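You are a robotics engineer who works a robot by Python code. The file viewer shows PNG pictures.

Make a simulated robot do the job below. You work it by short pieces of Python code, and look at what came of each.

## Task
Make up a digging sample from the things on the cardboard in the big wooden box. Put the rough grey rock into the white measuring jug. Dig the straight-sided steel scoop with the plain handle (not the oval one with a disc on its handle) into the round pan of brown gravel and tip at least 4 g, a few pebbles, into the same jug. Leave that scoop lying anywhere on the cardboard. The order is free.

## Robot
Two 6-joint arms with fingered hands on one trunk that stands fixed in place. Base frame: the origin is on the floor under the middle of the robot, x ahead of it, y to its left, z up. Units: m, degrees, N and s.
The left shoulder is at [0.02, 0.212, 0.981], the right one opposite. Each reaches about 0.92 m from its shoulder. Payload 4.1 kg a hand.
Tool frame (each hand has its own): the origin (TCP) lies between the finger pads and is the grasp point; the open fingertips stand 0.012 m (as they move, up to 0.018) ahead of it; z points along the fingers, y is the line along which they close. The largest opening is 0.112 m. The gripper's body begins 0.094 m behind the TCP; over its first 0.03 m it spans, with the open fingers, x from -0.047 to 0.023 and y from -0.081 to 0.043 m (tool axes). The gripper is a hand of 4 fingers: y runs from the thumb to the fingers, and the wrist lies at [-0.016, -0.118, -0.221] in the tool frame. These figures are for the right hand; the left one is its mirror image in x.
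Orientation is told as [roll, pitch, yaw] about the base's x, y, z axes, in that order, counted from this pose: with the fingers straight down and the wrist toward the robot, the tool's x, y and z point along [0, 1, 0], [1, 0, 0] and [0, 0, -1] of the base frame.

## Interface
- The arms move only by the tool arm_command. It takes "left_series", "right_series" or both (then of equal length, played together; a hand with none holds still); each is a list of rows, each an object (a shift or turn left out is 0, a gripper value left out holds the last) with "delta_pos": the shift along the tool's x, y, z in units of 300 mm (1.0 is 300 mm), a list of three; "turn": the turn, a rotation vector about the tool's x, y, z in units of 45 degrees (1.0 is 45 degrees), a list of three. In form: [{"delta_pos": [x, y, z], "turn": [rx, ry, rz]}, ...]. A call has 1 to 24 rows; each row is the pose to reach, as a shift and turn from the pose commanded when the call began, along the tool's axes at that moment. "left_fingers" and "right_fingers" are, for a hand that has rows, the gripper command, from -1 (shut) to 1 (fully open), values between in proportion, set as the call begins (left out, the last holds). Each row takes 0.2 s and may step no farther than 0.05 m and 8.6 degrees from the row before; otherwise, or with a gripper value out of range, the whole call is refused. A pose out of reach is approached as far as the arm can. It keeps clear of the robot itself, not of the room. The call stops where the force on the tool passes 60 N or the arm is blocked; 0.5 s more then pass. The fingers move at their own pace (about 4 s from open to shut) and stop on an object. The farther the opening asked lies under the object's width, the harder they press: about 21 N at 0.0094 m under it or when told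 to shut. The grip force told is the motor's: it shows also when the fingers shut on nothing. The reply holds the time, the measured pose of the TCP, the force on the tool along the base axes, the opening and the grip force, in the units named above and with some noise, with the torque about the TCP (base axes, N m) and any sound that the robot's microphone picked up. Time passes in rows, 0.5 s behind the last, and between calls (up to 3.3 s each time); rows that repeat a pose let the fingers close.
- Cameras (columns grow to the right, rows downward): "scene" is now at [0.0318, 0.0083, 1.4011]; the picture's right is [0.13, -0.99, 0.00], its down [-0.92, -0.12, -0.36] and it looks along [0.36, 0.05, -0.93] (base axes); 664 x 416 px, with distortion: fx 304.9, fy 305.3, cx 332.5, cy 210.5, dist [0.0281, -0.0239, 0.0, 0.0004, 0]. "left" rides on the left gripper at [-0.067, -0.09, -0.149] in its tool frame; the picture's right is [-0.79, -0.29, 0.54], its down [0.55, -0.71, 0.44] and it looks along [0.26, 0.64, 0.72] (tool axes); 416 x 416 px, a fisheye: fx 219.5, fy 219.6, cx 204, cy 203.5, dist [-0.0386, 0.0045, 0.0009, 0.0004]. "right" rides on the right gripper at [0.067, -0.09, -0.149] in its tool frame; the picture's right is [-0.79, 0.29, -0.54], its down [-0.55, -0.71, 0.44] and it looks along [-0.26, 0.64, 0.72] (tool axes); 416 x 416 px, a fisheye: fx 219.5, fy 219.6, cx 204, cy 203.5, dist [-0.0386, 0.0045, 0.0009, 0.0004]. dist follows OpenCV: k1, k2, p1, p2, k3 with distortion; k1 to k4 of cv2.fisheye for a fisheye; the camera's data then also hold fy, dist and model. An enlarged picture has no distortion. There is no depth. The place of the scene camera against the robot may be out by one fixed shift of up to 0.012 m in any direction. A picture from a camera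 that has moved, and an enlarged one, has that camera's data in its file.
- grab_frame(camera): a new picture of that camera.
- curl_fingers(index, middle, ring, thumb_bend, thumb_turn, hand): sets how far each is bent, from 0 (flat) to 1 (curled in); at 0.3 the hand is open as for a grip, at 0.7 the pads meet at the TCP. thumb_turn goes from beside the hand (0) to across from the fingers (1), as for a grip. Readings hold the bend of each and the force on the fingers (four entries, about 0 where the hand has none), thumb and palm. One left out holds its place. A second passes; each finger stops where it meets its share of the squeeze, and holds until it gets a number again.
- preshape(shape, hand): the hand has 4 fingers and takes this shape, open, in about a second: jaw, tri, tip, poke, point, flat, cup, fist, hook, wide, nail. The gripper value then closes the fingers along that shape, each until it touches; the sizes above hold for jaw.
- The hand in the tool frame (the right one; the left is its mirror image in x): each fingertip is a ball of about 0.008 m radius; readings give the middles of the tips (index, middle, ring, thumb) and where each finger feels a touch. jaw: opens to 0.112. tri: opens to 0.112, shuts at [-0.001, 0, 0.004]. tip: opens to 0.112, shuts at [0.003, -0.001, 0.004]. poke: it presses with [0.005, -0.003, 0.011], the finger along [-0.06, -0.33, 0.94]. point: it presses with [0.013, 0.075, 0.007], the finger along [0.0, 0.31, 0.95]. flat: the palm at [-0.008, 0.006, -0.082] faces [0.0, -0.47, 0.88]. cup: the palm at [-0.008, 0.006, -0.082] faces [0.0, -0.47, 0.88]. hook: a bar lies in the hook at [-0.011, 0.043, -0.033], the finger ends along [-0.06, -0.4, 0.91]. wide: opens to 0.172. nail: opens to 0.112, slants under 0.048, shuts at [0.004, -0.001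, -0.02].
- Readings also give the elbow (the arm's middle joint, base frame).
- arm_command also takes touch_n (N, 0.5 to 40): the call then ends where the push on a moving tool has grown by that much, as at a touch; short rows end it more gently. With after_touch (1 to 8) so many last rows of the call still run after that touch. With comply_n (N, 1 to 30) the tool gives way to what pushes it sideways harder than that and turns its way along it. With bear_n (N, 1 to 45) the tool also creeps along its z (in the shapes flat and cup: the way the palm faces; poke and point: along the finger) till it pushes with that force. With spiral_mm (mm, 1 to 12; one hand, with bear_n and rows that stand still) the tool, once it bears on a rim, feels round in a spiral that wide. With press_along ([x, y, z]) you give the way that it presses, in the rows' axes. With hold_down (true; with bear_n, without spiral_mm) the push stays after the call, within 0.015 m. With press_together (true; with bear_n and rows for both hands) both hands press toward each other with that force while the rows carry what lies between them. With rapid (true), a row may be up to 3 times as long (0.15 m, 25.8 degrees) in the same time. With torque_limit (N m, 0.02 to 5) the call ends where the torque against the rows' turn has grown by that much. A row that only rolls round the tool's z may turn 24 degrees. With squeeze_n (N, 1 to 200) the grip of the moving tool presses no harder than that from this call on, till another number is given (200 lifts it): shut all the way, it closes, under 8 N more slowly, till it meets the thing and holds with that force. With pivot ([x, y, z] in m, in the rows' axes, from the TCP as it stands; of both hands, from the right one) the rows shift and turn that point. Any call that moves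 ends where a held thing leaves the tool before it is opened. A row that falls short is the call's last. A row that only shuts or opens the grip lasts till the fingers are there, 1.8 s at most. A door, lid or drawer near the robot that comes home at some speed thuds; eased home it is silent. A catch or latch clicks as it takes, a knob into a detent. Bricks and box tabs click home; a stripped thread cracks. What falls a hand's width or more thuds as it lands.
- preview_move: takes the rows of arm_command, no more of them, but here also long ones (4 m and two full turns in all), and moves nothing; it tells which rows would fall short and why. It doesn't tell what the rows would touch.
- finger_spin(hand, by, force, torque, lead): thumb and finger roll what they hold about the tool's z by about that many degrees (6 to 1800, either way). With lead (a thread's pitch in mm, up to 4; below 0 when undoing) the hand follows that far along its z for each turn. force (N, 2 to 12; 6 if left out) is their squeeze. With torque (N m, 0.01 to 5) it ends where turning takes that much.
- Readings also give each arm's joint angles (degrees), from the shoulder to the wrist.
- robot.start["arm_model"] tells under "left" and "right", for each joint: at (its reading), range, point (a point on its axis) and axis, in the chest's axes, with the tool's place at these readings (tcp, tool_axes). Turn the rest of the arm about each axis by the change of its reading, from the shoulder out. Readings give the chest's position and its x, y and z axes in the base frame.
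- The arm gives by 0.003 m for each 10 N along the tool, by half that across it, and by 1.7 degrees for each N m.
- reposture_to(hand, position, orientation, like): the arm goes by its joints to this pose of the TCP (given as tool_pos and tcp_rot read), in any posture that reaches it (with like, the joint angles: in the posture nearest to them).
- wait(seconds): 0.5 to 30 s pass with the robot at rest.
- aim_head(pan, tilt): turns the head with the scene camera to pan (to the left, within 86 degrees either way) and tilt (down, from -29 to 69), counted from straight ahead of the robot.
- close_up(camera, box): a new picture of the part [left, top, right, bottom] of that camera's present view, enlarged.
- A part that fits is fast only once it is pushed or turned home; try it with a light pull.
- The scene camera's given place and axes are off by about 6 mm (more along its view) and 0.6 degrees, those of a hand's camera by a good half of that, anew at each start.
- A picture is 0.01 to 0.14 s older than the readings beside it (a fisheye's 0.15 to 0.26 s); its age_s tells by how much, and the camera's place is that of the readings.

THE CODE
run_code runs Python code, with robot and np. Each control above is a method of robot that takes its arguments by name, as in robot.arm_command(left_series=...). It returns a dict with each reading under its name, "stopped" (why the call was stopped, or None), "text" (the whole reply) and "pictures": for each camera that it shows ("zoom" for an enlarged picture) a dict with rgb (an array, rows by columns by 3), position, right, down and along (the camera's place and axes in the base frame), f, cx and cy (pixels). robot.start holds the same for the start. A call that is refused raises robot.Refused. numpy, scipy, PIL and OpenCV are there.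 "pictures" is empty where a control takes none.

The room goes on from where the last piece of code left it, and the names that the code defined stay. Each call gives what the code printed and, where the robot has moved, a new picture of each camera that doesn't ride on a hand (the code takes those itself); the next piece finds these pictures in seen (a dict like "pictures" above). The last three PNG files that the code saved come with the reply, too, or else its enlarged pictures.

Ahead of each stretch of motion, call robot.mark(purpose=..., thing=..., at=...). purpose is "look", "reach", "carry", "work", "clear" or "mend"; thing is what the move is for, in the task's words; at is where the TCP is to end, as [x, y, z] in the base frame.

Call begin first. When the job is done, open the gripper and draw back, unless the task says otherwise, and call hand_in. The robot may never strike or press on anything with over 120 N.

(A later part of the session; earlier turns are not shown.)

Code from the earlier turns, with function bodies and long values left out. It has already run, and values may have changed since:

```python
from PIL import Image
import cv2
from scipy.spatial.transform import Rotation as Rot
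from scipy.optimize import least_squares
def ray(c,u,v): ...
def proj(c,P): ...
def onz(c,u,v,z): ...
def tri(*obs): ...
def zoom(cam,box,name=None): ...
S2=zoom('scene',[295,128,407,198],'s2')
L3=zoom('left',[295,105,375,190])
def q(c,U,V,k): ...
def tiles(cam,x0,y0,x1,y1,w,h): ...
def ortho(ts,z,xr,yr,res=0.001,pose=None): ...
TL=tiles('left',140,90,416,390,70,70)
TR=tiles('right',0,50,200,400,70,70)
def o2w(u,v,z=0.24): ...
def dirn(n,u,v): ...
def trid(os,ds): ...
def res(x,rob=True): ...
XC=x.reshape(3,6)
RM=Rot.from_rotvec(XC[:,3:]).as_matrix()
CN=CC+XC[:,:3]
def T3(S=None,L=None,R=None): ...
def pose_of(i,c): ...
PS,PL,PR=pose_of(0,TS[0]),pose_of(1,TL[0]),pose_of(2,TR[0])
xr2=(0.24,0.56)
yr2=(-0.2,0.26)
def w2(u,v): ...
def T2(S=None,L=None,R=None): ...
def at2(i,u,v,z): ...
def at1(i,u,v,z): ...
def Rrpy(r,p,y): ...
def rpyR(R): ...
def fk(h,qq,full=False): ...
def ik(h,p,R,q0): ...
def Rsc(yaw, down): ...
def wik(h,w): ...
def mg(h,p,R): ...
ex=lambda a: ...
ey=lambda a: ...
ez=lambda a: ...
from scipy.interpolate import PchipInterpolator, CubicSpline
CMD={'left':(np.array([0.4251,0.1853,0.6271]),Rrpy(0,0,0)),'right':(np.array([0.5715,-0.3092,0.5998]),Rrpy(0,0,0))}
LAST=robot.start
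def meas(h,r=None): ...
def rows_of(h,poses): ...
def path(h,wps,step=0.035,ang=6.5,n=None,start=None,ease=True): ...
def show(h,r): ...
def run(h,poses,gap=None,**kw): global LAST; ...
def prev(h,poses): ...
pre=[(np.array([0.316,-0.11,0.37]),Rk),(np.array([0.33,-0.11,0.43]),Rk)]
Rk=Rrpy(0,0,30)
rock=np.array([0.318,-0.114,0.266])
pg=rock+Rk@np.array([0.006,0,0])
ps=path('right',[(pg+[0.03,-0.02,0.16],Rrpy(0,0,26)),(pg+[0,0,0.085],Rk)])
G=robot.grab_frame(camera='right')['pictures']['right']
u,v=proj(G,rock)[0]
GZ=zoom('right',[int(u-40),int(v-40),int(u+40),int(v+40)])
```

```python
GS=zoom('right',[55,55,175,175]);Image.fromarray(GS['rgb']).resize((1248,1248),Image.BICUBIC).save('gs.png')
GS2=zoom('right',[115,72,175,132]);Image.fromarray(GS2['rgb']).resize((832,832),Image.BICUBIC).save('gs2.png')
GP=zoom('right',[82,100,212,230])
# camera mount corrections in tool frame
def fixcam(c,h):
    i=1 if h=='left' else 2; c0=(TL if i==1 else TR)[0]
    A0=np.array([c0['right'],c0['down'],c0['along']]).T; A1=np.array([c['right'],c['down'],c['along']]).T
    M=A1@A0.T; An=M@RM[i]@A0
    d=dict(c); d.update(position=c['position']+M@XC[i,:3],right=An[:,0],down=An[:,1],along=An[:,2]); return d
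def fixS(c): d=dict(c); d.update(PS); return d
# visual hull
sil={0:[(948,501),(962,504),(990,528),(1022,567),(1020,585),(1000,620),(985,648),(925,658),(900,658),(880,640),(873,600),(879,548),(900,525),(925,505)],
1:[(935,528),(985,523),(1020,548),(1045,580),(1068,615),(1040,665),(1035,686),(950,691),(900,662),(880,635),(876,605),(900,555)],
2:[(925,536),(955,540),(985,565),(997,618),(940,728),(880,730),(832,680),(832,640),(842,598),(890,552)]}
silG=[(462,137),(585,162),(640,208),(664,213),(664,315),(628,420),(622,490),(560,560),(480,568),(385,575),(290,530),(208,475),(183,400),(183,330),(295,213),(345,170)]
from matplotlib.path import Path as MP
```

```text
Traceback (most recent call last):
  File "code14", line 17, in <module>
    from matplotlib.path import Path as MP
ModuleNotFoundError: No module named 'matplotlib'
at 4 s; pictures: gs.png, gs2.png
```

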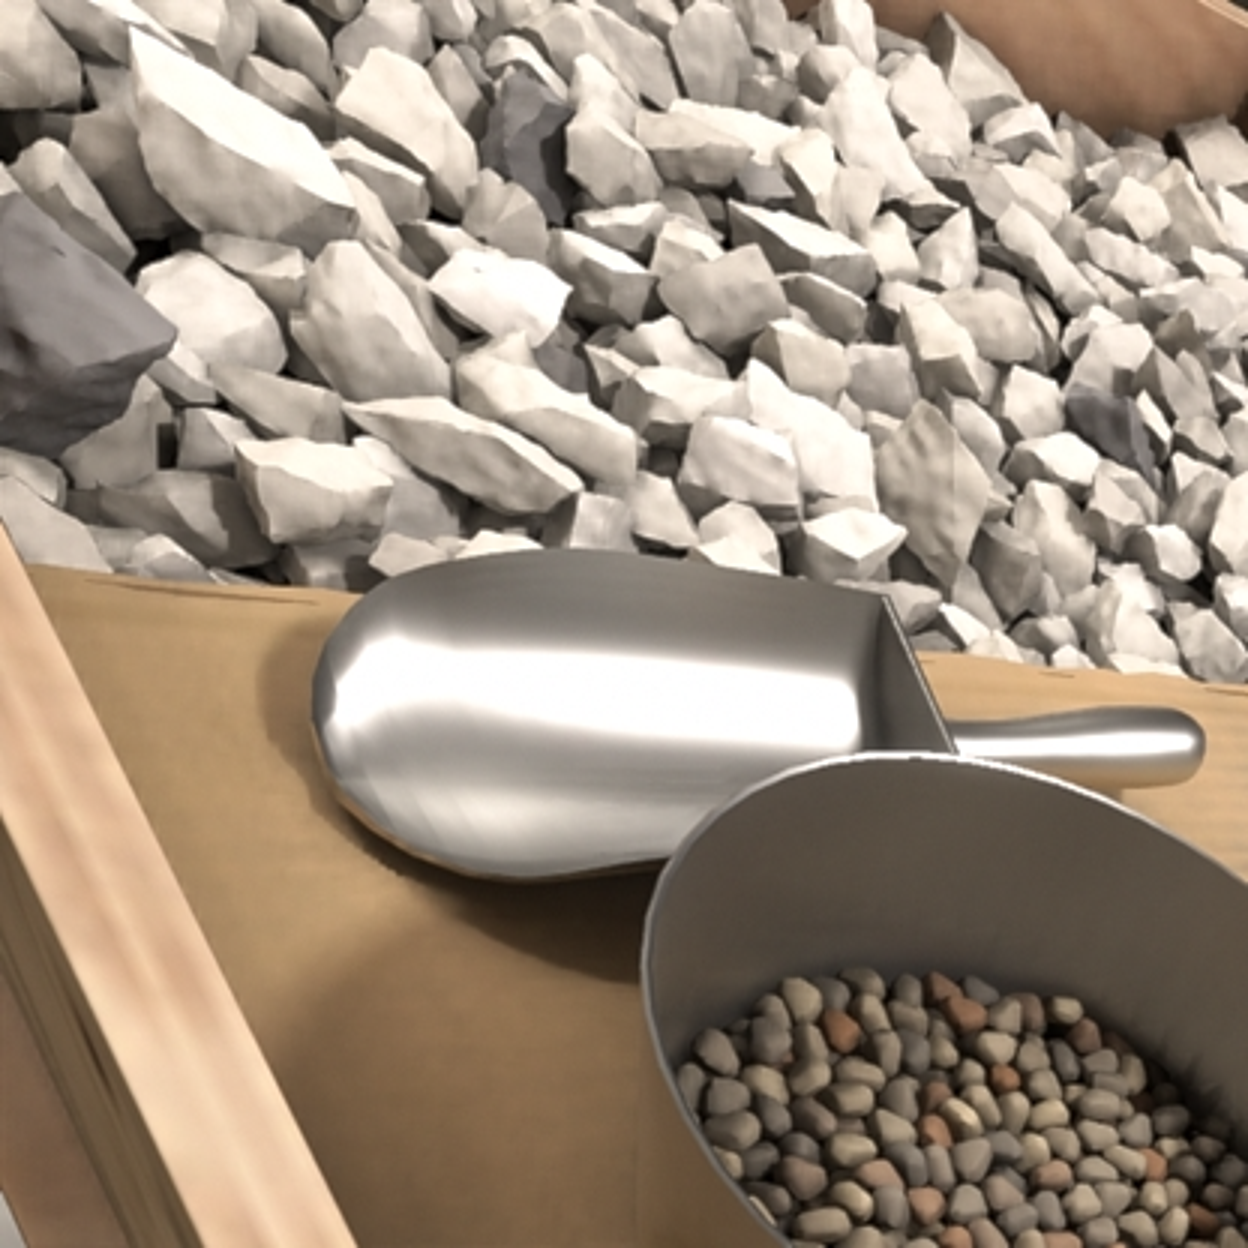

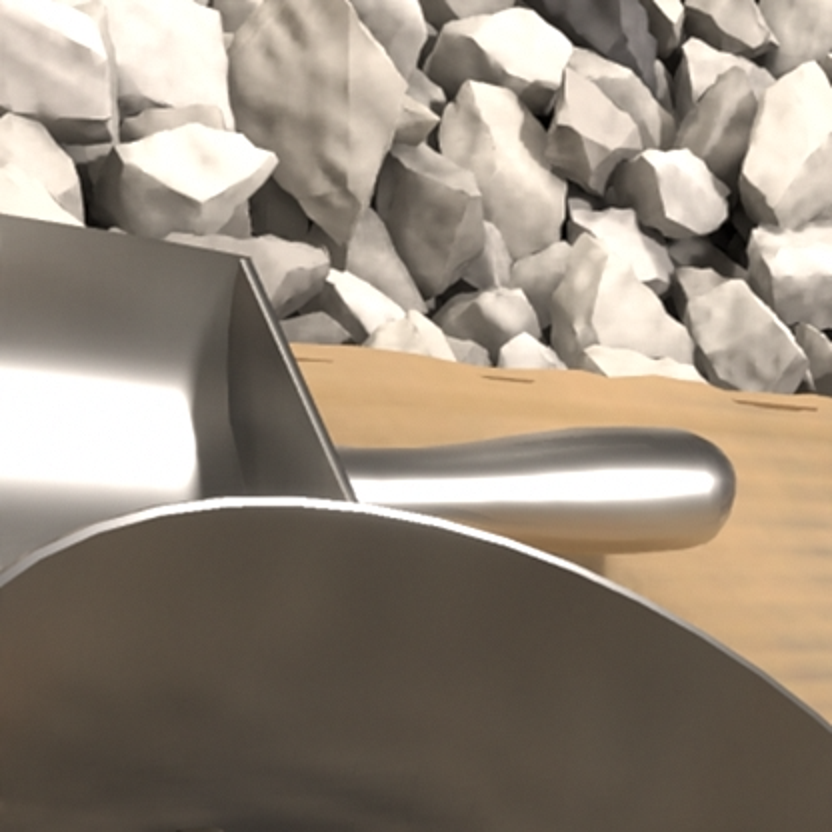

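```python
g=np.stack(np.meshgrid(np.arange(-.045,.045,.001),np.arange(-.045,.045,.001),np.arange(0.235,0.32,.002),indexing='ij'),-1).reshape(-1,3)
Pw=np.c_[(g[:,:2]@Rk[:2,:2].T)+pg[:2],g[:,2]]
ok=np.ones(len(g),bool)
def inside(poly,uv):
    m=np.zeros((1300,1300),np.uint8);cv2.fillPoly(m,[np.array(poly,np.int32)],1);uv=np.clip(uv.round().astype(int),0,1299);return m[uv[:,1],uv[:,0]]>0
for i in range(3):
    d=Pw-CN[i];Q=CN[i]+d*((0.235-CN[i][2])/d[:,2])[:,None]
    ok&=inside(sil[i],np.c_[(yr2[1]-Q[:,1])/.0004,(xr2[1]-Q[:,0])/.0004])
ok&=inside(silG,proj(fixcam(GZ,'right'),Pw)*2+.5)
for z in np.arange(0.237,0.31,0.006):
    k=ok&(abs(g[:,2]-z)<1e-4)
    if k.any():
        s='%.3f x[%.3f %.3f]'%(z,g[k,0].min(),g[k,0].max())
        for xx in(0.009,0,-0.011,-0.031):
            kk=k&(abs(g[:,0]-xx)<.0006)
            s+='  @%.3f y[%.3f %.3f]'%(xx,g[kk,1].min(),g[kk,1].max()) if kk.any() else '   --'
        print(s)
Image.fromarray(GS['rgb']).resize((1248,1248),Image.BICUBIC).save('gs.png');Image.fromarray(GS2['rgb']).resize((832,832),Image.BICUBIC).save('gs2.png');Image.fromarray(GP['rgb']).resize((832,832),Image.BICUBIC).save('gp.png')
```

```text
0.237 x[-0.032 0.019]  @0.009 y[-0.016 0.016]  @0.000 y[-0.018 0.022]  @-0.011 y[-0.018 0.025]  @-0.031 y[0.001 0.007]
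0.243 x[-0.034 0.021]  @0.009 y[-0.018 0.019]  @0.000 y[-0.020 0.025]  @-0.011 y[-0.019 0.027]  @-0.031 y[-0.005 0.013]
0.249 x[-0.035 0.022]  @0.009 y[-0.019 0.021]  @0.000 y[-0.021 0.027]  @-0.011 y[-0.021 0.028]  @-0.031 y[-0.009 0.019]
0.255 x[-0.036 0.024]  @0.009 y[-0.020 0.023]  @0.000 y[-0.023 0.027]  @-0.011 y[-0.022 0.029]  @-0.031 y[-0.011 0.022]
0.261 x[-0.034 0.025]  @0.009 y[-0.021 0.024]  @0.000 y[-0.024 0.027]  @-0.011 y[-0.023 0.030]  @-0.031 y[-0.009 0.019]
0.267 x[-0.032 0.026]  @0.009 y[-0.023 0.024]  @0.000 y[-0.026 0.027]  @-0.011 y[-0.023 0.030]  @-0.031 y[-0.005 0.000]
0.273 x[-0.029 0.025]  @0.009 y[-0.024 0.024]  @0.000 y[-0.027 0.027]  @-0.011 y[-0.024 0.028]   --
0.279 x[-0.026 0.024]  @0.009 y[-0.025 0.023]  @0.000 y[-0.029 0.026]  @-0.011 y[-0.024 0.028]   --
0.285 x[-0.024 0.021]  @0.009 y[-0.024 0.020]  @0.000 y[-0.029 0.024]  @-0.011 y[-0.025 0.024]   --
0.291 x[-0.021 0.018]  @0.009 y[-0.022 0.018]  @0.000 y[-0.027 0.022]  @-0.011 y[-0.022 0.021]   --
0.297 x[-0.019 0.015]  @0.009 y[-0.019 0.016]  @0.000 y[-0.024 0.019]  @-0.011 y[-0.018 0.019]   --
0.303 x[-0.015 0.012]  @0.009 y[-0.010 0.012]  @0.000 y[-0.021 0.016]  @-0.011 y[-0.015 0.012]   --
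0.309 x[-0.012 0.010]  @0.009 y[0.003 0.008]  @0.000 y[-0.019 0.012]  @-0.011 y[-0.012 0.003]   --
at 4 s; pictures: gs.png, gs2.png, gp.png
```

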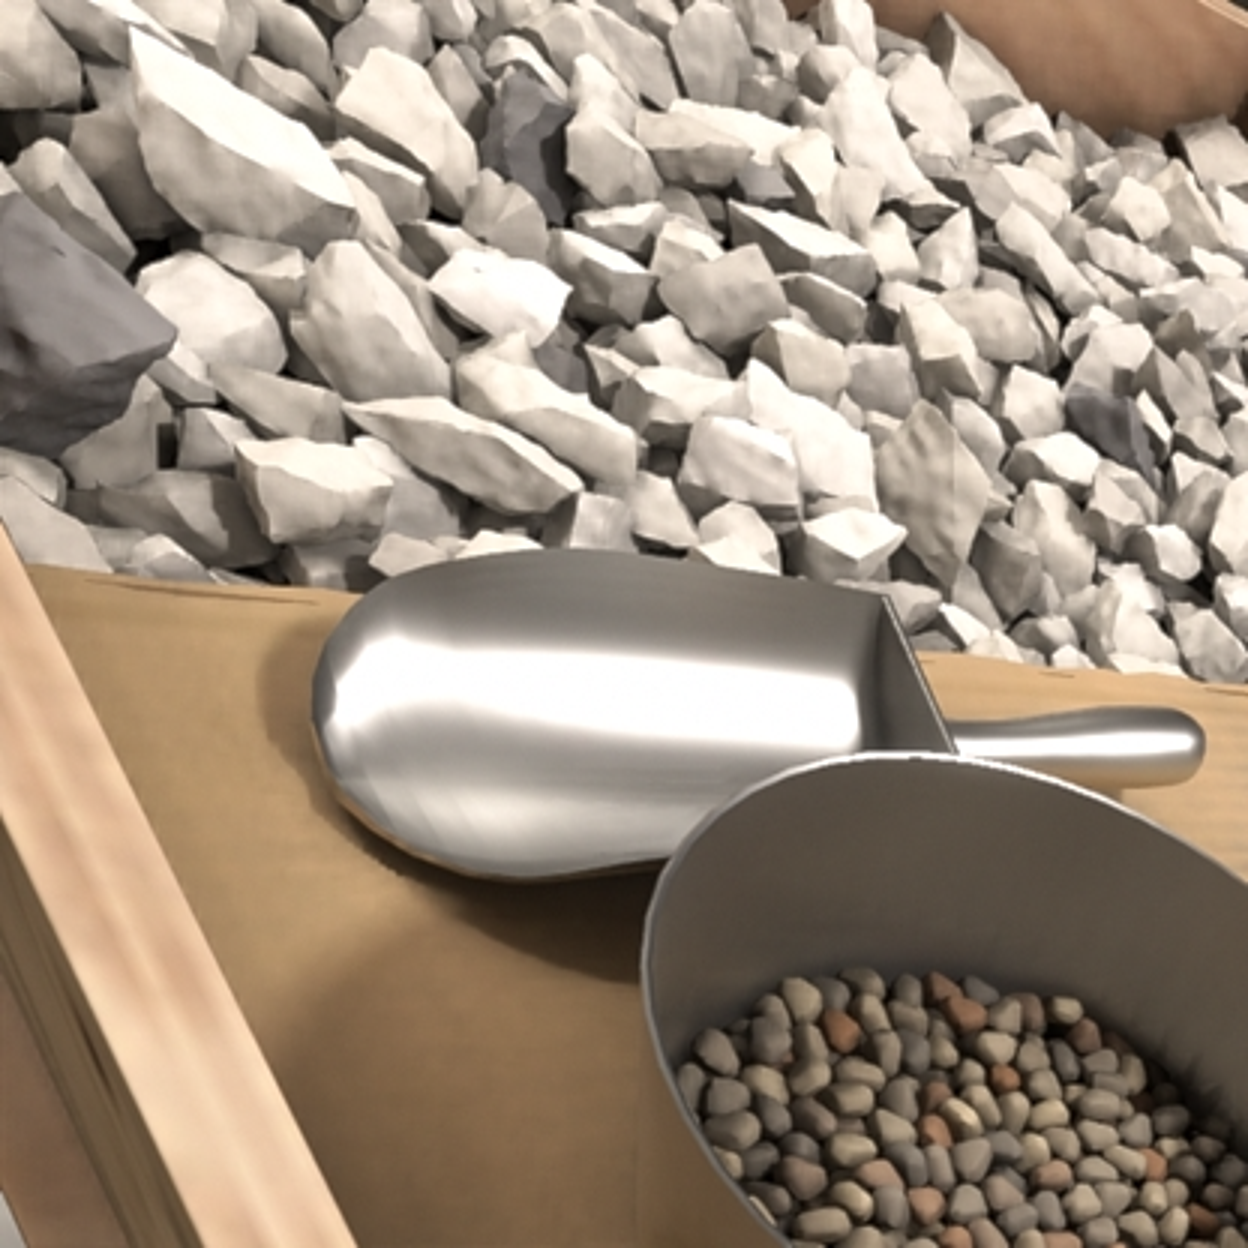

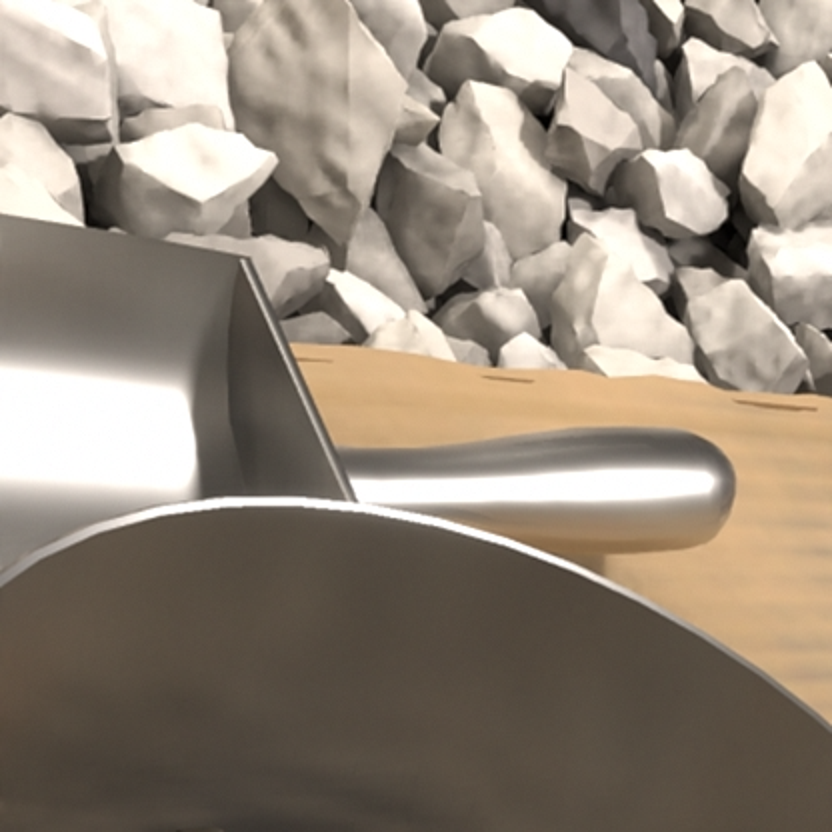

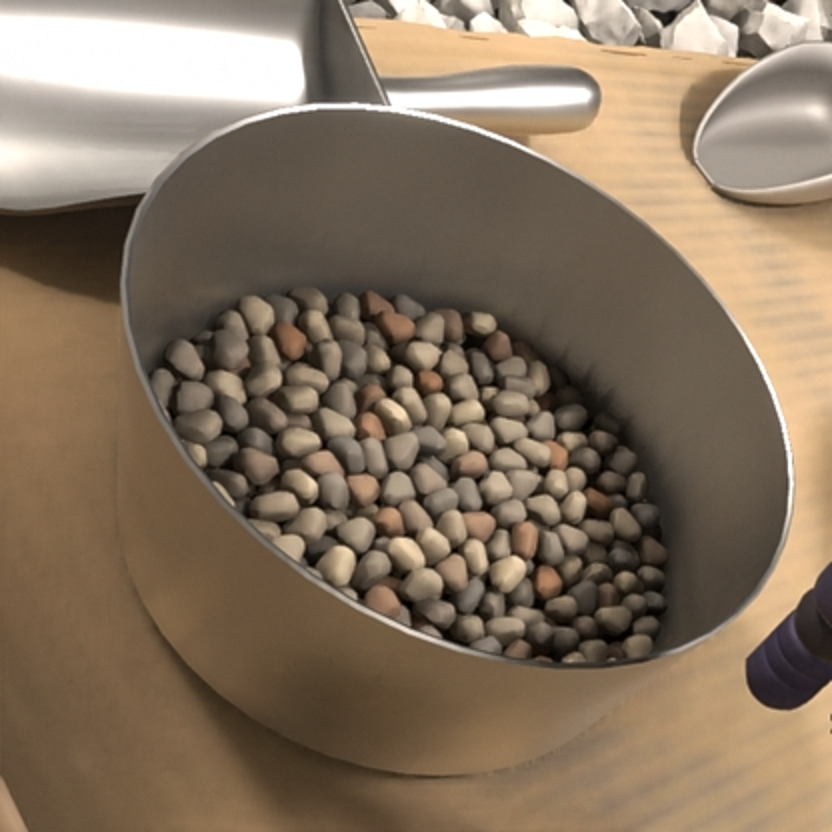

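```python
pg2=np.r_[pg[:2],0.271]+Rk@np.array([-0.001,0.001,0])
robot.mark(purpose='reach',thing='rough grey rock',at=pg2.tolist())
r=run('right',path('right',[(pg2,Rk)],n=7))
if not r['stopped'] and abs(r['right_force'][2])<3:
    r=run('right',[CMD['right']]*7,gap=0,squeeze_n=14)
G=robot.grab_frame(camera='right')['pictures']['right'];Image.fromarray(G['rgb']).resize((832,832),Image.BICUBIC).save('g.png')
```

```text
t 5.5 stopped None
   right_tool_pos [0.317, -0.1098, 0.2696]
   right_tcp_rot [-0.1, 0.1, 30.1]
   right_force [0.2, 0.4, -0.5]
   right_wrist_torque [-0.03, -0.01, -0.01]
   right_finger_gap 0.0804
   right_gripper_force 0.1
   right_shape jaw
   right_bend [0.41, 0.4, 0.4, 0.42, 0.99]
   right_finger forces [0.1, 0.1, 0.0, 0.0, 0.1, 0.0]
   right_fingertips [[0.0092, 0.0473, 0.0035], [-0.0114, 0.0489, 0.0043], [-0.0332, 0.0486, -0.0005], [-0.0005, -0.0493, 0.0033]]
   right_joint angles [20.4, 115.8, 0.0, 90.6, -13.2, -56.8, -45.9]
   right joints allow a turn about the tool's z of [10.0, -60.0]
  | right joints allow a turn about the tool's z of: [10.0, -60.0]
t 8.6 stopped None
   right_tool_pos [0.3168, -0.1097, 0.2697]
   right_tcp_rot [-0.1, 0.0, 30.1]
   right_force [-1.0, 0.1, 0.0]
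   right_mean force [-0.2, 0.0, 0.13]
   right_wrist_torque [0.0, -0.02, -0.06]
   right_finger_gap 0.0466
   right_gripper_force 13.9
   right_shape jaw
   right_bend [0.57, 0.54, 0.59, 0.54, 1.0]
   right_finger forces [7.6, 5.8, 1.7, 0.1, 14.8, 0.0]
   right_fingertips [[0.0079, 0.026, 0.0045], [-0.0111, 0.0307, 0.0037], [-0.0313, 0.0238, 0.0005], [0.0009, -0.0367, 0.0031]]
   right_touch [[0.0081, 0.0212, 0.0035], [-0.0127, 0.0244, 0.0045], [-0.0258, 0.0197, 0.0003], [-0.001, -0.0311, 0.0025]]
   right_joint angles [20.4, 115.9, 0.0, 90.7, -13.2, -56.9, -46.0]
   right joints allow a turn about the tool's z of [10.0, -60.0]
  | right joints allow a turn about the tool's z of: [10.0, -60.0]
at 9 s; pictures: scene, g.png
```

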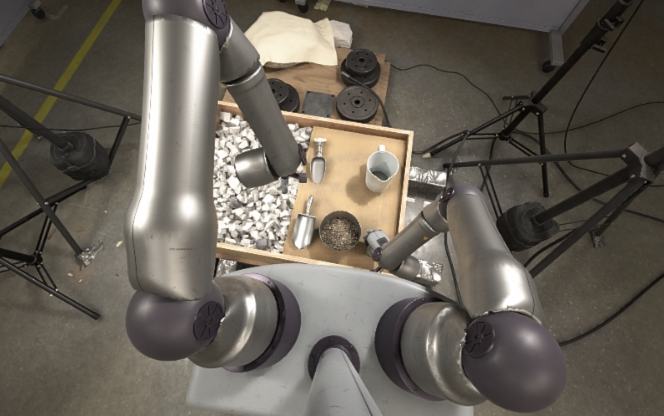

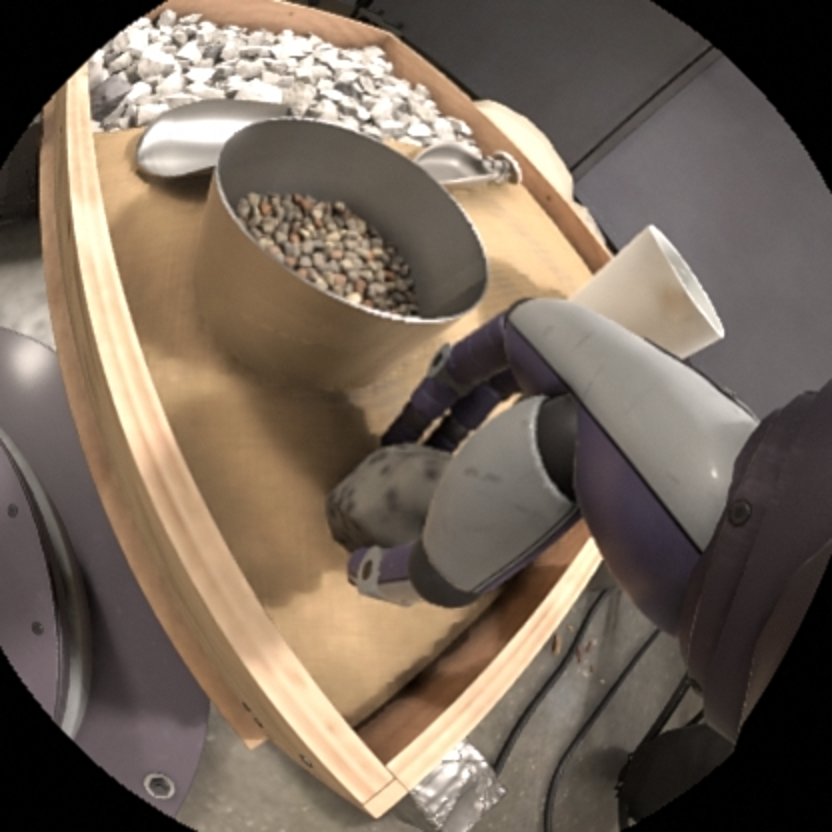

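```python
Rj=Rrpy(0,-4,0); jug=np.array([0.6225,-0.105,0.378])
pj=jug-Rj@np.array([-0.008,0.0,-0.03]); pj[2]=0.335; print(pj)
robot.mark(purpose='carry',thing='rough grey rock',at=pj.tolist())
ps=path('right',[(pg2+[0.003,0,0.085],Rk),([0.43,-0.11,0.45],Rrpy(0,-2,16)),([0.56,-0.1,0.458],Rrpy(0,-4,3)),(np.r_[pj[:2],0.435],Rj)],step=0.032)
print(len(ps),prev('right',ps))
r=run('right',ps)
G=robot.grab_frame(camera='right')['pictures']['right'];Image.fromarray(G['rgb']).resize((832,832),Image.BICUBIC).save('g.png')
def zat(cam,P,half,name=None,k=2):
    c=robot.grab_frame(camera=cam)['pictures'][cam];u,v=proj(c,P)[0];H,W=c['rgb'].shape[:2]
    hx=half*W/H
    z=zoom(cam,[int(max(0,u-hx)),int(max(0,v-half)),int(min(W,u+hx)),int(min(H,v+half))])
    z=fixS(z) if cam=='scene' else fixcam(z,cam)
    if name: save(z,name,k)
    return z
def save(z,name,k=2,pts=None,lines=None):
    im=np.array(Image.fromarray(z['rgb']).resize((z['rgb'].shape[1]*k,z['rgb'].shape[0]*k),Image.BICUBIC))
    if pts is not None:
        for u,v in proj(z,np.array(pts)): cv2.circle(im,(int(round((u+.5)*k-.5)),int(round((v+.5)*k-.5))),2,(255,0,0),-1)
    Image.fromarray(im).save(name+'.png')
def circ(c,r,n=36): a=np.linspace(0,2*np.pi,n,endpoint=False);return np.c_[c[0]+r*np.cos(a),c[1]+r*np.sin(a),np.full(n,c[2])]
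A1=zat('left',jug+[0,0,0.04],55);save(A1,'a1',2,circ(jug,0.06))
A2=zat('right',jug,75);save(A2,'a2',2,circ(jug,0.06))
```

```text
[ 0.6246 -0.097   0.335 ]
18 every row is in reach
right fingertips at the last pose, as now bent (base frame): [[0.65, -0.089, 0.433], [0.654, -0.108, 0.433], [0.648, -0.128, 0.437], [0.588, -0.096, 0.43]]
t 12.9 stopped None
   right_tool_pos [0.6222, -0.0971, 0.436]
   right_tcp_rot [0.0, -4.1, 0.1]
   right_force [0.0, 0.9, -2.5]
   right_wrist_torque [0.01, 0.02, -0.01]
   right_finger_gap 0.0454
   right_gripper_force 14.5
   right_shape jaw
   right_bend [0.57, 0.54, 0.59, 0.54, 1.0]
   right_finger forces [7.1, 6.1, 2.3, 0.0, 15.1, 0.0]
   right_fingertips [[0.0073, 0.026, 0.005], [-0.0111, 0.0307, 0.0037], [-0.0295, 0.0233, 0.0011], [-0.0006, -0.0364, 0.0033]]
   right_touch [[0.007, 0.021, 0.0049], [-0.012, 0.0242, 0.004], [-0.0256, 0.0199, 0.0], [-0.0009, -0.0307, 0.002]]
   right_joint angles [-2.9, 97.5, 0.0, 59.5, 42.8, -25.3, -51.2]
   right joints allow a turn about the tool's z of [60.0, -40.0]
  | right joints allow a turn about the tool's z of: [60.0, -40.0]
at 14 s; pictures: scene, g.png, a1.png, a2.png
```

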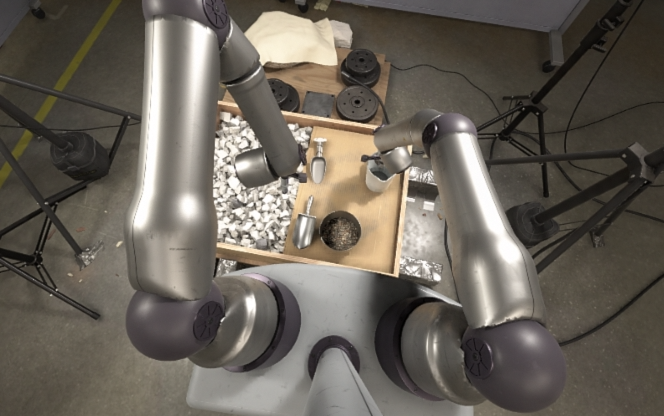

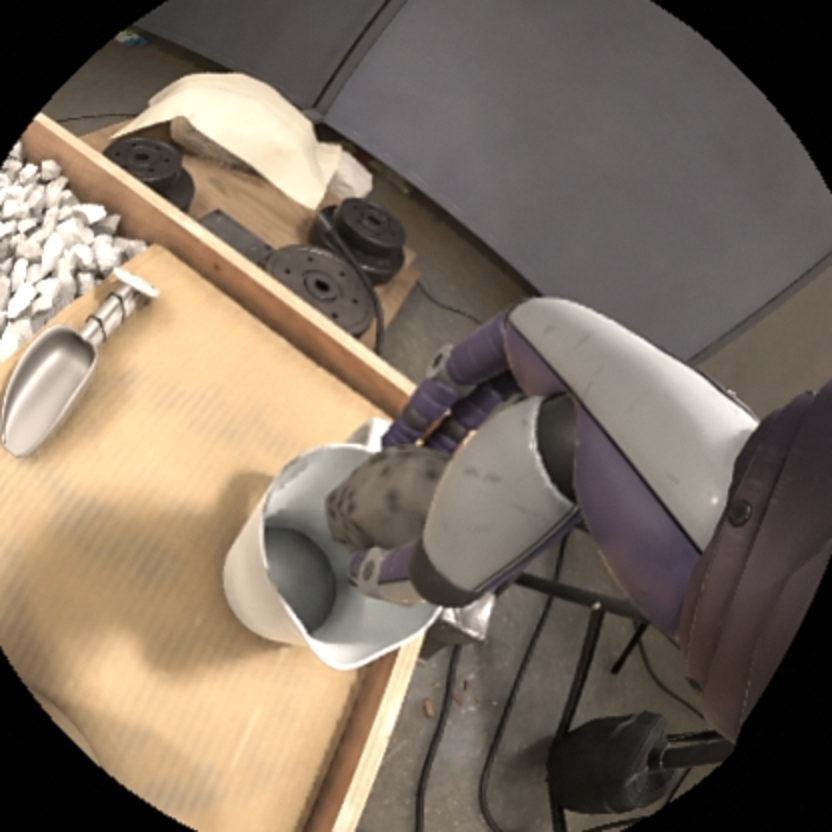

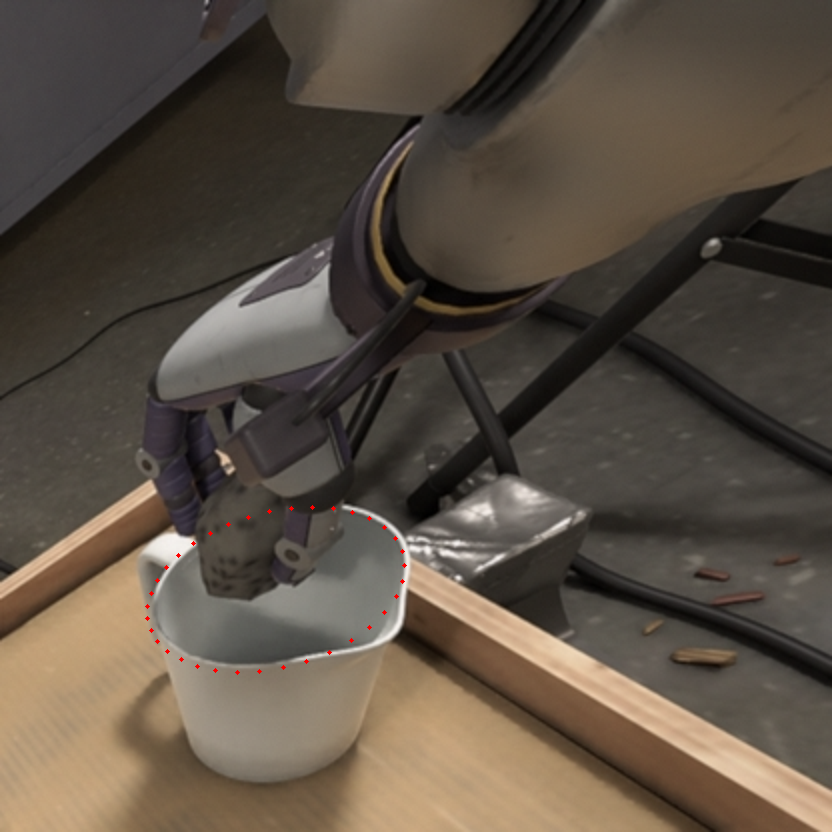

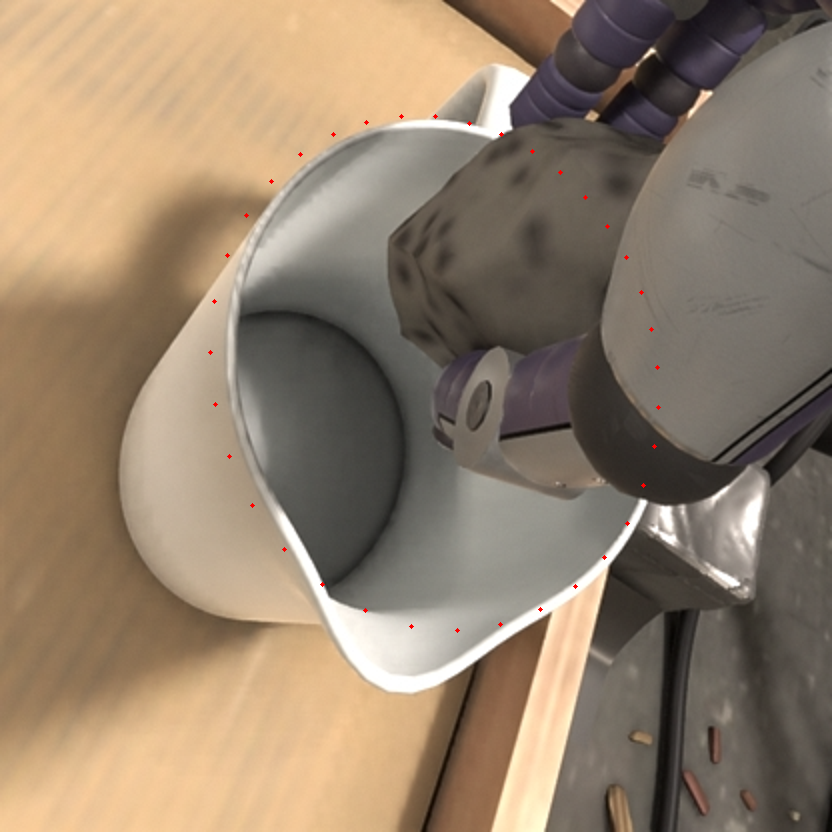

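```python
Gf=fixcam(G,'right');p,R=meas('right')
for n,a,b in(('idx hub',(147,463),(439,360)),('th hub',(290,553),(368,570)),('th ring',(315,478),(445,572)),('idx mcp',(160,392),(515,322))):
    P,e=tri(q(A1,*a,2),q(Gf,*b,2));print(n,R.T@(P-p),e)
print(tri(q(A2,402,686,2),q(fixcam(L3,'left'),562,487,2),(fixS(S2),521,315)))
rim=[(500,136),(440,124),(380,131),(320,162),(270,210),(240,275),(231,350),(240,430),(638,510),(610,557)]
Pr=np.array([onz(*q(A2,u,v,2),0.377) for u,v in rim])
s=least_squares(lambda c:np.hypot(Pr[:,0]-c[0],Pr[:,1]-c[1])-c[2],[.62,-.1,.06]);print(s.x,s.fun)
```

```text
idx hub [ 0.0252  0.0413 -0.0382] [0.0001, 0.0001]
th hub [ 0.0136 -0.0423 -0.0171] [0.0005, 0.0005]
th ring [ 0.0152 -0.0517 -0.0683] [0.0012, 0.0012]
idx mcp [ 0.019   0.0363 -0.0779] [0.0003, 0.0003]
(array([ 0.5514, -0.1138,  0.3824]), [0.0022, 0.0007, 0.0018])
[ 0.6236 -0.1084  0.059 ] [ 0.0005 -0.     -0.0003 -0.0006  0.0003  0.0003 -0.0001  0.0002 -0.0003  0.0002]
at 14 s; pictures: none, as the robot has not moved
```

```python
pj=np.array([0.6235,-0.0988,0.340])
robot.mark(purpose='carry',thing='rough grey rock',at=pj.tolist())
r=run('right',path('right',[(pj+[0,0,0.022],Rj)],n=6))
r=run('right',path('right',[(pj,Rj)],n=5,ease=False),touch_n=2)
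A1=zat('left',jug,40);save(A1,'a1',2)
A2=zat('right',jug,110);save(A2,'a2',2)
```

```text
t 15.9 stopped None
   right_tool_pos [0.6232, -0.0993, 0.3624]
   right_tcp_rot [0.0, -4.1, 0.2]
   right_force [-0.1, 0.4, -2.2]
   right_wrist_torque [-0.01, -0.04, -0.02]
   right_finger_gap 0.0454
   right_gripper_force 13.9
   right_shape jaw
   right_bend [0.57, 0.54, 0.59, 0.54, 1.0]
   right_finger forces [7.0, 7.0, 1.7, 0.1, 14.9, 0.0]
   right_fingertips [[0.0073, 0.026, 0.005], [-0.0111, 0.0307, 0.0037], [-0.0308, 0.0243, -0.0002], [-0.0006, -0.0364, 0.0033]]
   right_touch [[0.0077, 0.0213, 0.0047], [-0.0116, 0.0235, 0.0036], [-0.0258, 0.0205, 0.0005], [-0.0014, -0.0316, 0.0021]]
   right_joint angles [1.2, 111.2, 0.0, 37.2, 52.0, -18.0, -65.0]
   right joints allow a turn about the tool's z of [30.0, -10.0]
  | right joints allow a turn about the tool's z of: [30.0, -10.0]
resync; off by [0.0008 0.0007 0.0053]
t 17.7 stopped stopped in row 5 (right hand): the force on the tool changed by as much as was asked; the commanded pose now lies on the row's line, as far along as the tool got
   right_tool_pos [0.6243, -0.0981, 0.3453]
   right_tcp_rot [0.0, -4.1, 0.1]
   right_force [-0.2, 0.0, -1.1]
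   right_wrist_torque [-0.02, -0.08, -0.01]
   right_finger_gap 0.0453
   right_gripper_force 14.1
   right_shape jaw
   right_bend [0.57, 0.54, 0.59, 0.54, 1.0]
   right_finger forces [7.1, 8.5, 1.7, 0.1, 16.1, 0.1]
   right_fingertips [[0.0073, 0.026, 0.005], [-0.0111, 0.0307, 0.0037], [-0.0308, 0.0243, -0.0002], [-0.0006, -0.0364, 0.0033]]
   right_touch [[0.0076, 0.0208, 0.0045], [-0.0111, 0.0235, 0.0042], [-0.026, 0.0206, 0.0001], [-0.0004, -0.0314, 0.0025]]
   right_joint angles [3.0, 115.7, 0.0, 27.5, 62.5, -14.4, -77.6]
   right joints allow a turn about the tool's z of [10.0, -30.0]
  | right joints allow a turn about the tool's z of: [10.0, -30.0]
  | stopped in row 5 (right hand): the force on the tool changed by as much as was asked; the commanded pose now lies on the row's line, as far along as the tool got
at 19 s; pictures: scene, a1.png, a2.png
```

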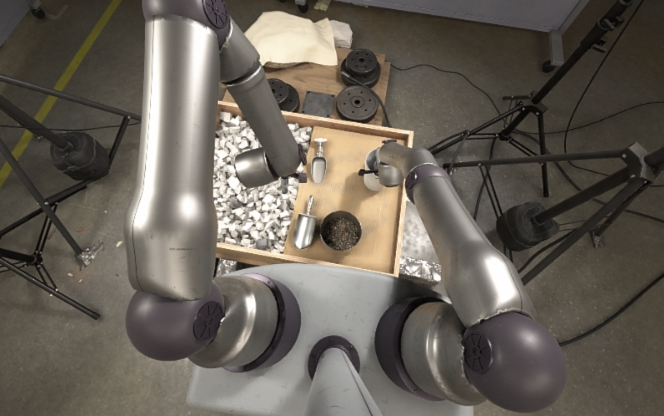

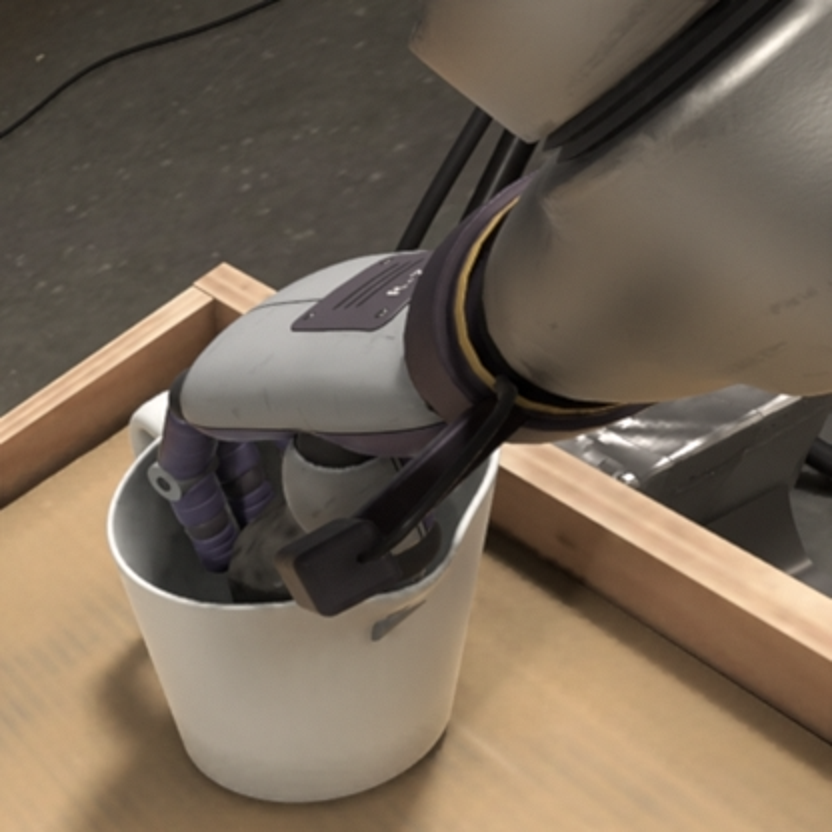

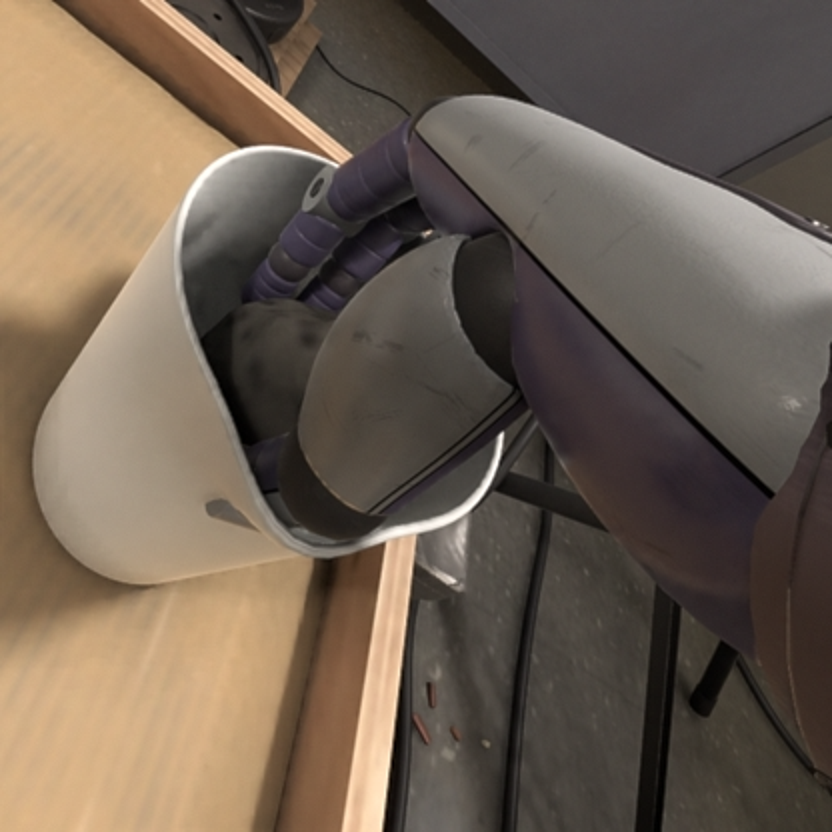

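```python
p=CMD['right'][0]
robot.mark(purpose='clear',thing='rough grey rock',at=(p+[0.002,0,0.011]).tolist())
r=run('right',[(p+[0.0008,0,0.004],Rj),(p+[0.0015,0,0.008],Rj),(p+[0.002,0,0.011],Rj)],gap=0.058)
A1=zat('left',jug,40);save(A1,'a1',2)
A2=zat('right',jug,110);save(A2,'a2',2)
```

```text
t 19.8 stopped None
   right_tool_pos [0.6249, -0.0984, 0.3555]
   right_tcp_rot [0.0, -4.1, 0.2]
   right_force [-1.0, -0.4, 0.0]
   right_wrist_torque [0.03, 0.0, 0.0]
   right_finger_gap 0.0555
   right_gripper_force 0.1
   right_shape jaw
   right_bend [0.51, 0.51, 0.53, 0.5, 1.0]
   right_finger forces [0.0, 1.1, 0.0, 0.0, 0.0, 0.0]
   right_fingertips [[0.009, 0.0347, 0.0057], [-0.0108, 0.0347, 0.0035], [-0.0309, 0.0317, 0.0009], [-0.0001, -0.0415, 0.0028]]
   right_touch [None, [-0.0099, 0.0619, -0.023], None, None]
   right_joint angles [2.1, 113.2, 0.0, 32.0, 58.3, -15.8, -72.5]
   right joints allow a turn about the tool's z of [20.0, -40.0]
  | right joints allow a turn about the tool's z of: [20.0, -40.0]
at 21 s; pictures: scene, a1.png, a2.png
```

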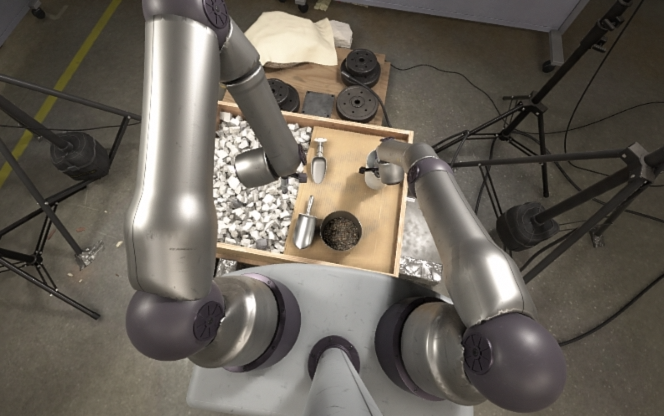

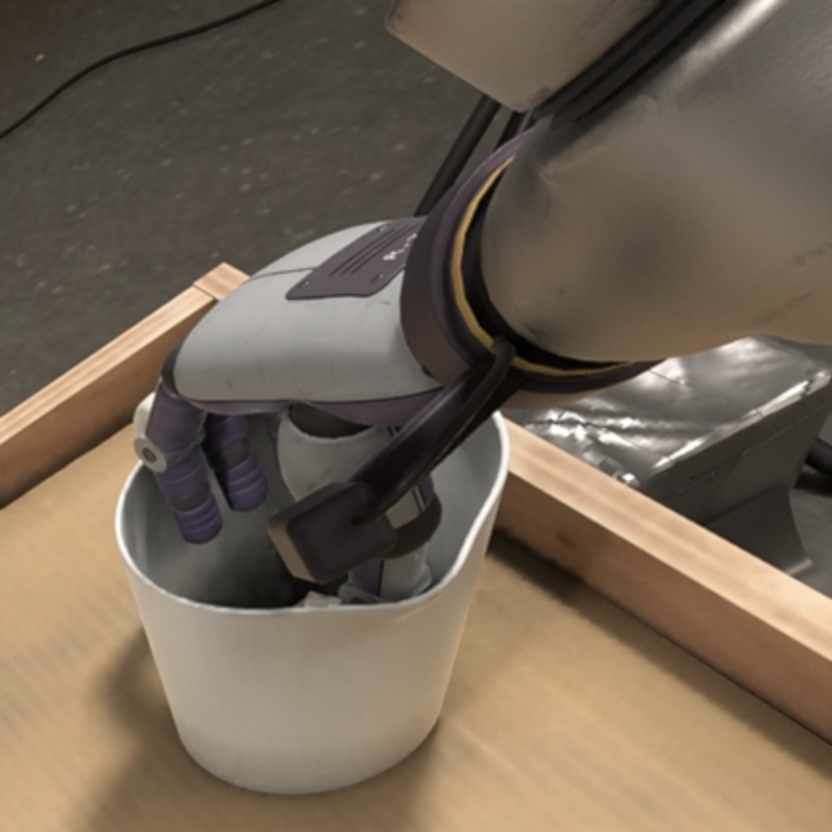

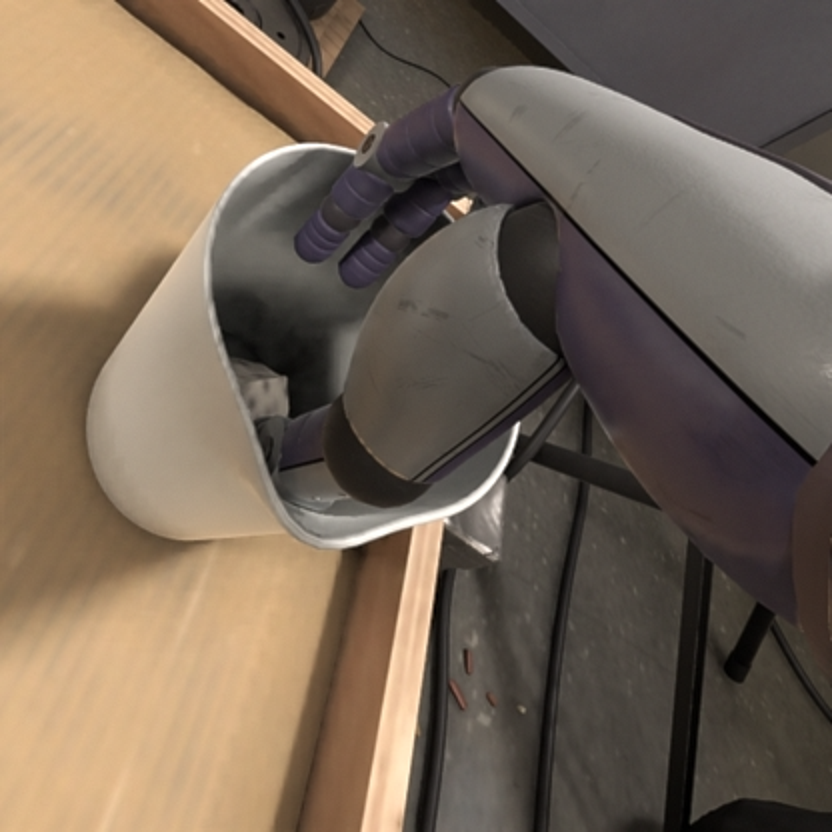

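```python
p=CMD['right'][0]; park=np.array([0.47,-0.35,0.48]);Rp=Rrpy(0,0,55)
robot.mark(purpose='clear',thing='white measuring jug',at=park.tolist())
ps=[(p+[0,0,0.006],Rj),(p+[0,0,0.018],Rj),(p+[0,0,0.038],Rj),(p+[-0.003,-0.002,0.062],Rj)]
rest=path('right',[(p+[-0.04,-0.03,0.11],Rrpy(0,-6,5)),([0.51,-0.24,0.48],Rrpy(0,-5,28)),(park,Rp)],start=ps[-1],n=200,ease=False)
t=np.arange(1,14)/13;u=np.where(t>.7,1-(1-t)**2/(2*.3)/.85,t/.85)
ps+=[rest[int(round(x*200))-1] for x in u]
qq=LAST['right_joint angles']
for a in ps: qq,e=ik('right',*a,qq);print(qq,e)
print(prev('right',ps))
```

```text
[  1.6 111.8   0.   34.4  56.7 -16.7 -70.2] 0.0
[  0.6 109.1   0.   39.7  51.9 -18.7 -64.3] 0.0
[ -0.7 105.1   0.   46.9  47.5 -21.2 -58.5] 0.0
[ -1.8 100.4   0.   55.3  43.2 -24.1 -52.6] 0.0
[ -2.3  94.    0.   70.9  29.5 -31.7 -39.1] 0.0
[ -1.   89.5   0.   81.8  20.6 -36.9 -33.1] 0.0
[  2.1  86.7   0.   89.4  11.8 -39.9 -30.5] 0.0
[  6.9  83.6   0.   96.2   1.7 -41.7 -29.7] 0.0
[ 12.5  80.7   0.  101.2  -8.8 -41.4 -30.6] 0.0
[ 18.4  78.    0.  104.  -19.6 -39.1 -31.7] 0.0
[ 23.1  76.1   0.  104.9 -29.2 -35.8 -32. ] 0.0
[ 27.4  74.5   0.  104.7 -39.7 -31.7 -30.6] 0.0
[ 31.4  73.2   0.  103.7 -52.4 -27.5 -26.5] 0.0
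[ 34.9  72.3   0.  102.  -66.9 -24.1 -19.7] 0.0
[ 37.7  72.    0.  100.  -80.8 -22.2 -11.5] 0.0
[ 39.3  72.    0.   98.2 -90.6 -21.6  -5. ] 0.0
[ 39.8  72.1   0.   97.6 -93.6 -21.5  -3. ] 0.0
every row is in reach
right fingertips at the last pose, as now bent (base frame): [[0.482, -0.316, 0.475], [0.499, -0.327, 0.475], [0.516, -0.339, 0.478], [0.447, -0.382, 0.477]]
at 21 s; pictures: scene
```

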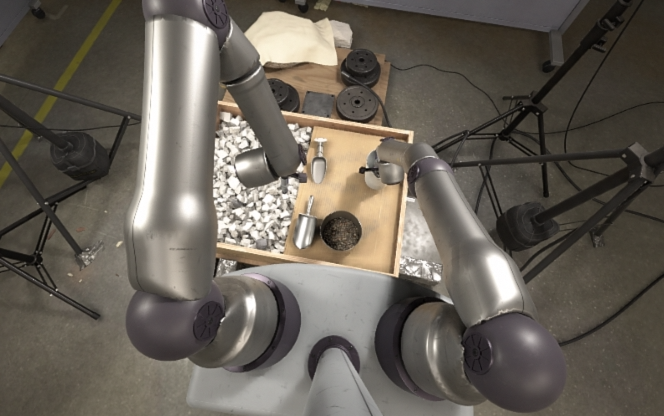

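```python
r=run('right',ps)
J1=zat('scene',jug-[0,0,0.05],32);save(J1,'j1',1,circ(jug,0.06))
G=robot.grab_frame(camera='right')['pictures']['right'];Image.fromarray(G['rgb']).resize((832,832),Image.BICUBIC).save('g.png')
def orays(S=None,L=None):
    out=[]
    for i,m in enumerate((S,L)):
        if m: d=w2(*m)-CN[i]; out.append((CN[i],d/np.linalg.norm(d)))
    return out
def trr(rs):
    P=trid([r[0] for r in rs],[r[1] for r in rs]);return P.round(4),[round(float(np.linalg.norm(np.cross(P-o,d))),4) for o,d in rs]
GS2f=fixcam(GS2,'right');GSf=fixcam(GS,'right')
print('backL',trr(orays((147,310),(147,326))+[ray(*q(GS2f,246,258,2))]))
print('ball',trr(orays((247,122),(249,129))+[ray(*q(GS2f,680,489,2))]))
print('tip',trr(orays((222,671),(222,675))+[ray(*q(GSf,322,755,3))]))
def onplane(o,d,p0,n): return o+d*((p0-o)@n)/(d@n)
nn=np.array([0.055,1,0]);p0=np.array([0.4994,0.1578,0.2633])
for uv in [(680,489),(600,491),(520,492),(440,490)]: print(uv,onplane(*ray(*q(GS2f,*uv,2)),p0,nn))
for uv in [(345,448),(400,448),(460,443),(520,435),(600,427),(660,428)]: print('top',uv,onplane(*ray(*q(GS2f,*uv,2)),p0,nn))
print(ray(*q(GS2f,440,490,2)))
B1=zat('right',[0.42,0.16,0.26],32,'b1',3)
```

```text
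t 28.4 stopped None
   right_tool_pos [0.4675, -0.3513, 0.4802]
   right_tcp_rot [0.0, -0.1, 54.8]
   right_force [-0.3, 0.4, -0.3]
   right_wrist_torque [-0.01, 0.03, -0.02]
   right_finger_gap 0.0579
   right_gripper_force 0.1
   right_shape jaw
   right_bend [0.49, 0.49, 0.49, 0.49, 1.0]
   right_finger forces [0.0, 0.1, 0.0, 0.0, 0.1, 0.0]
   right_fingertips [[0.0091, 0.0364, 0.0053], [-0.0103, 0.0373, 0.0048], [-0.0321, 0.0367, 0.0014], [-0.001, -0.0376, 0.0036]]
   right_joint angles [40.0, 71.9, 0.0, 98.1, -92.8, -21.6, -3.9]
   right joints allow a turn about the tool's z of [0.0, 0.0]
  | right joints allow a turn about the tool's z of: [0.0, 0.0]
backL (array([0.4215, 0.1956, 0.2739]), [0.0011, 0.0013, 0.0024])
ball (array([0.4991, 0.159 , 0.2609]), [0.0018, 0.0012, 0.003])
tip (array([0.2891, 0.1703, 0.2463]), [0.0006, 0.0019, 0.0021])
(680, 489) [0.4935 0.1581 0.263 ]
(600, 491) [0.4754 0.1591 0.2614]
(520, 492) [0.4581 0.1601 0.2601]
(440, 490) [0.4415 0.161  0.2596]
top (345, 448) [0.4206 0.1621 0.2672]
top (400, 448) [0.4308 0.1616 0.268 ]
top (460, 443) [0.442  0.161  0.2699]
top (520, 435) [0.4533 0.1603 0.2726]
top (600, 427) [0.4692 0.1595 0.2757]
top (660, 428) [0.4823 0.1587 0.2765]
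(array([ 0.2029, -0.0938,  0.504 ]), array([ 0.56  ,  0.5979, -0.5736]))
at 30 s; pictures: scene, j1.png, g.png, b1.png
```

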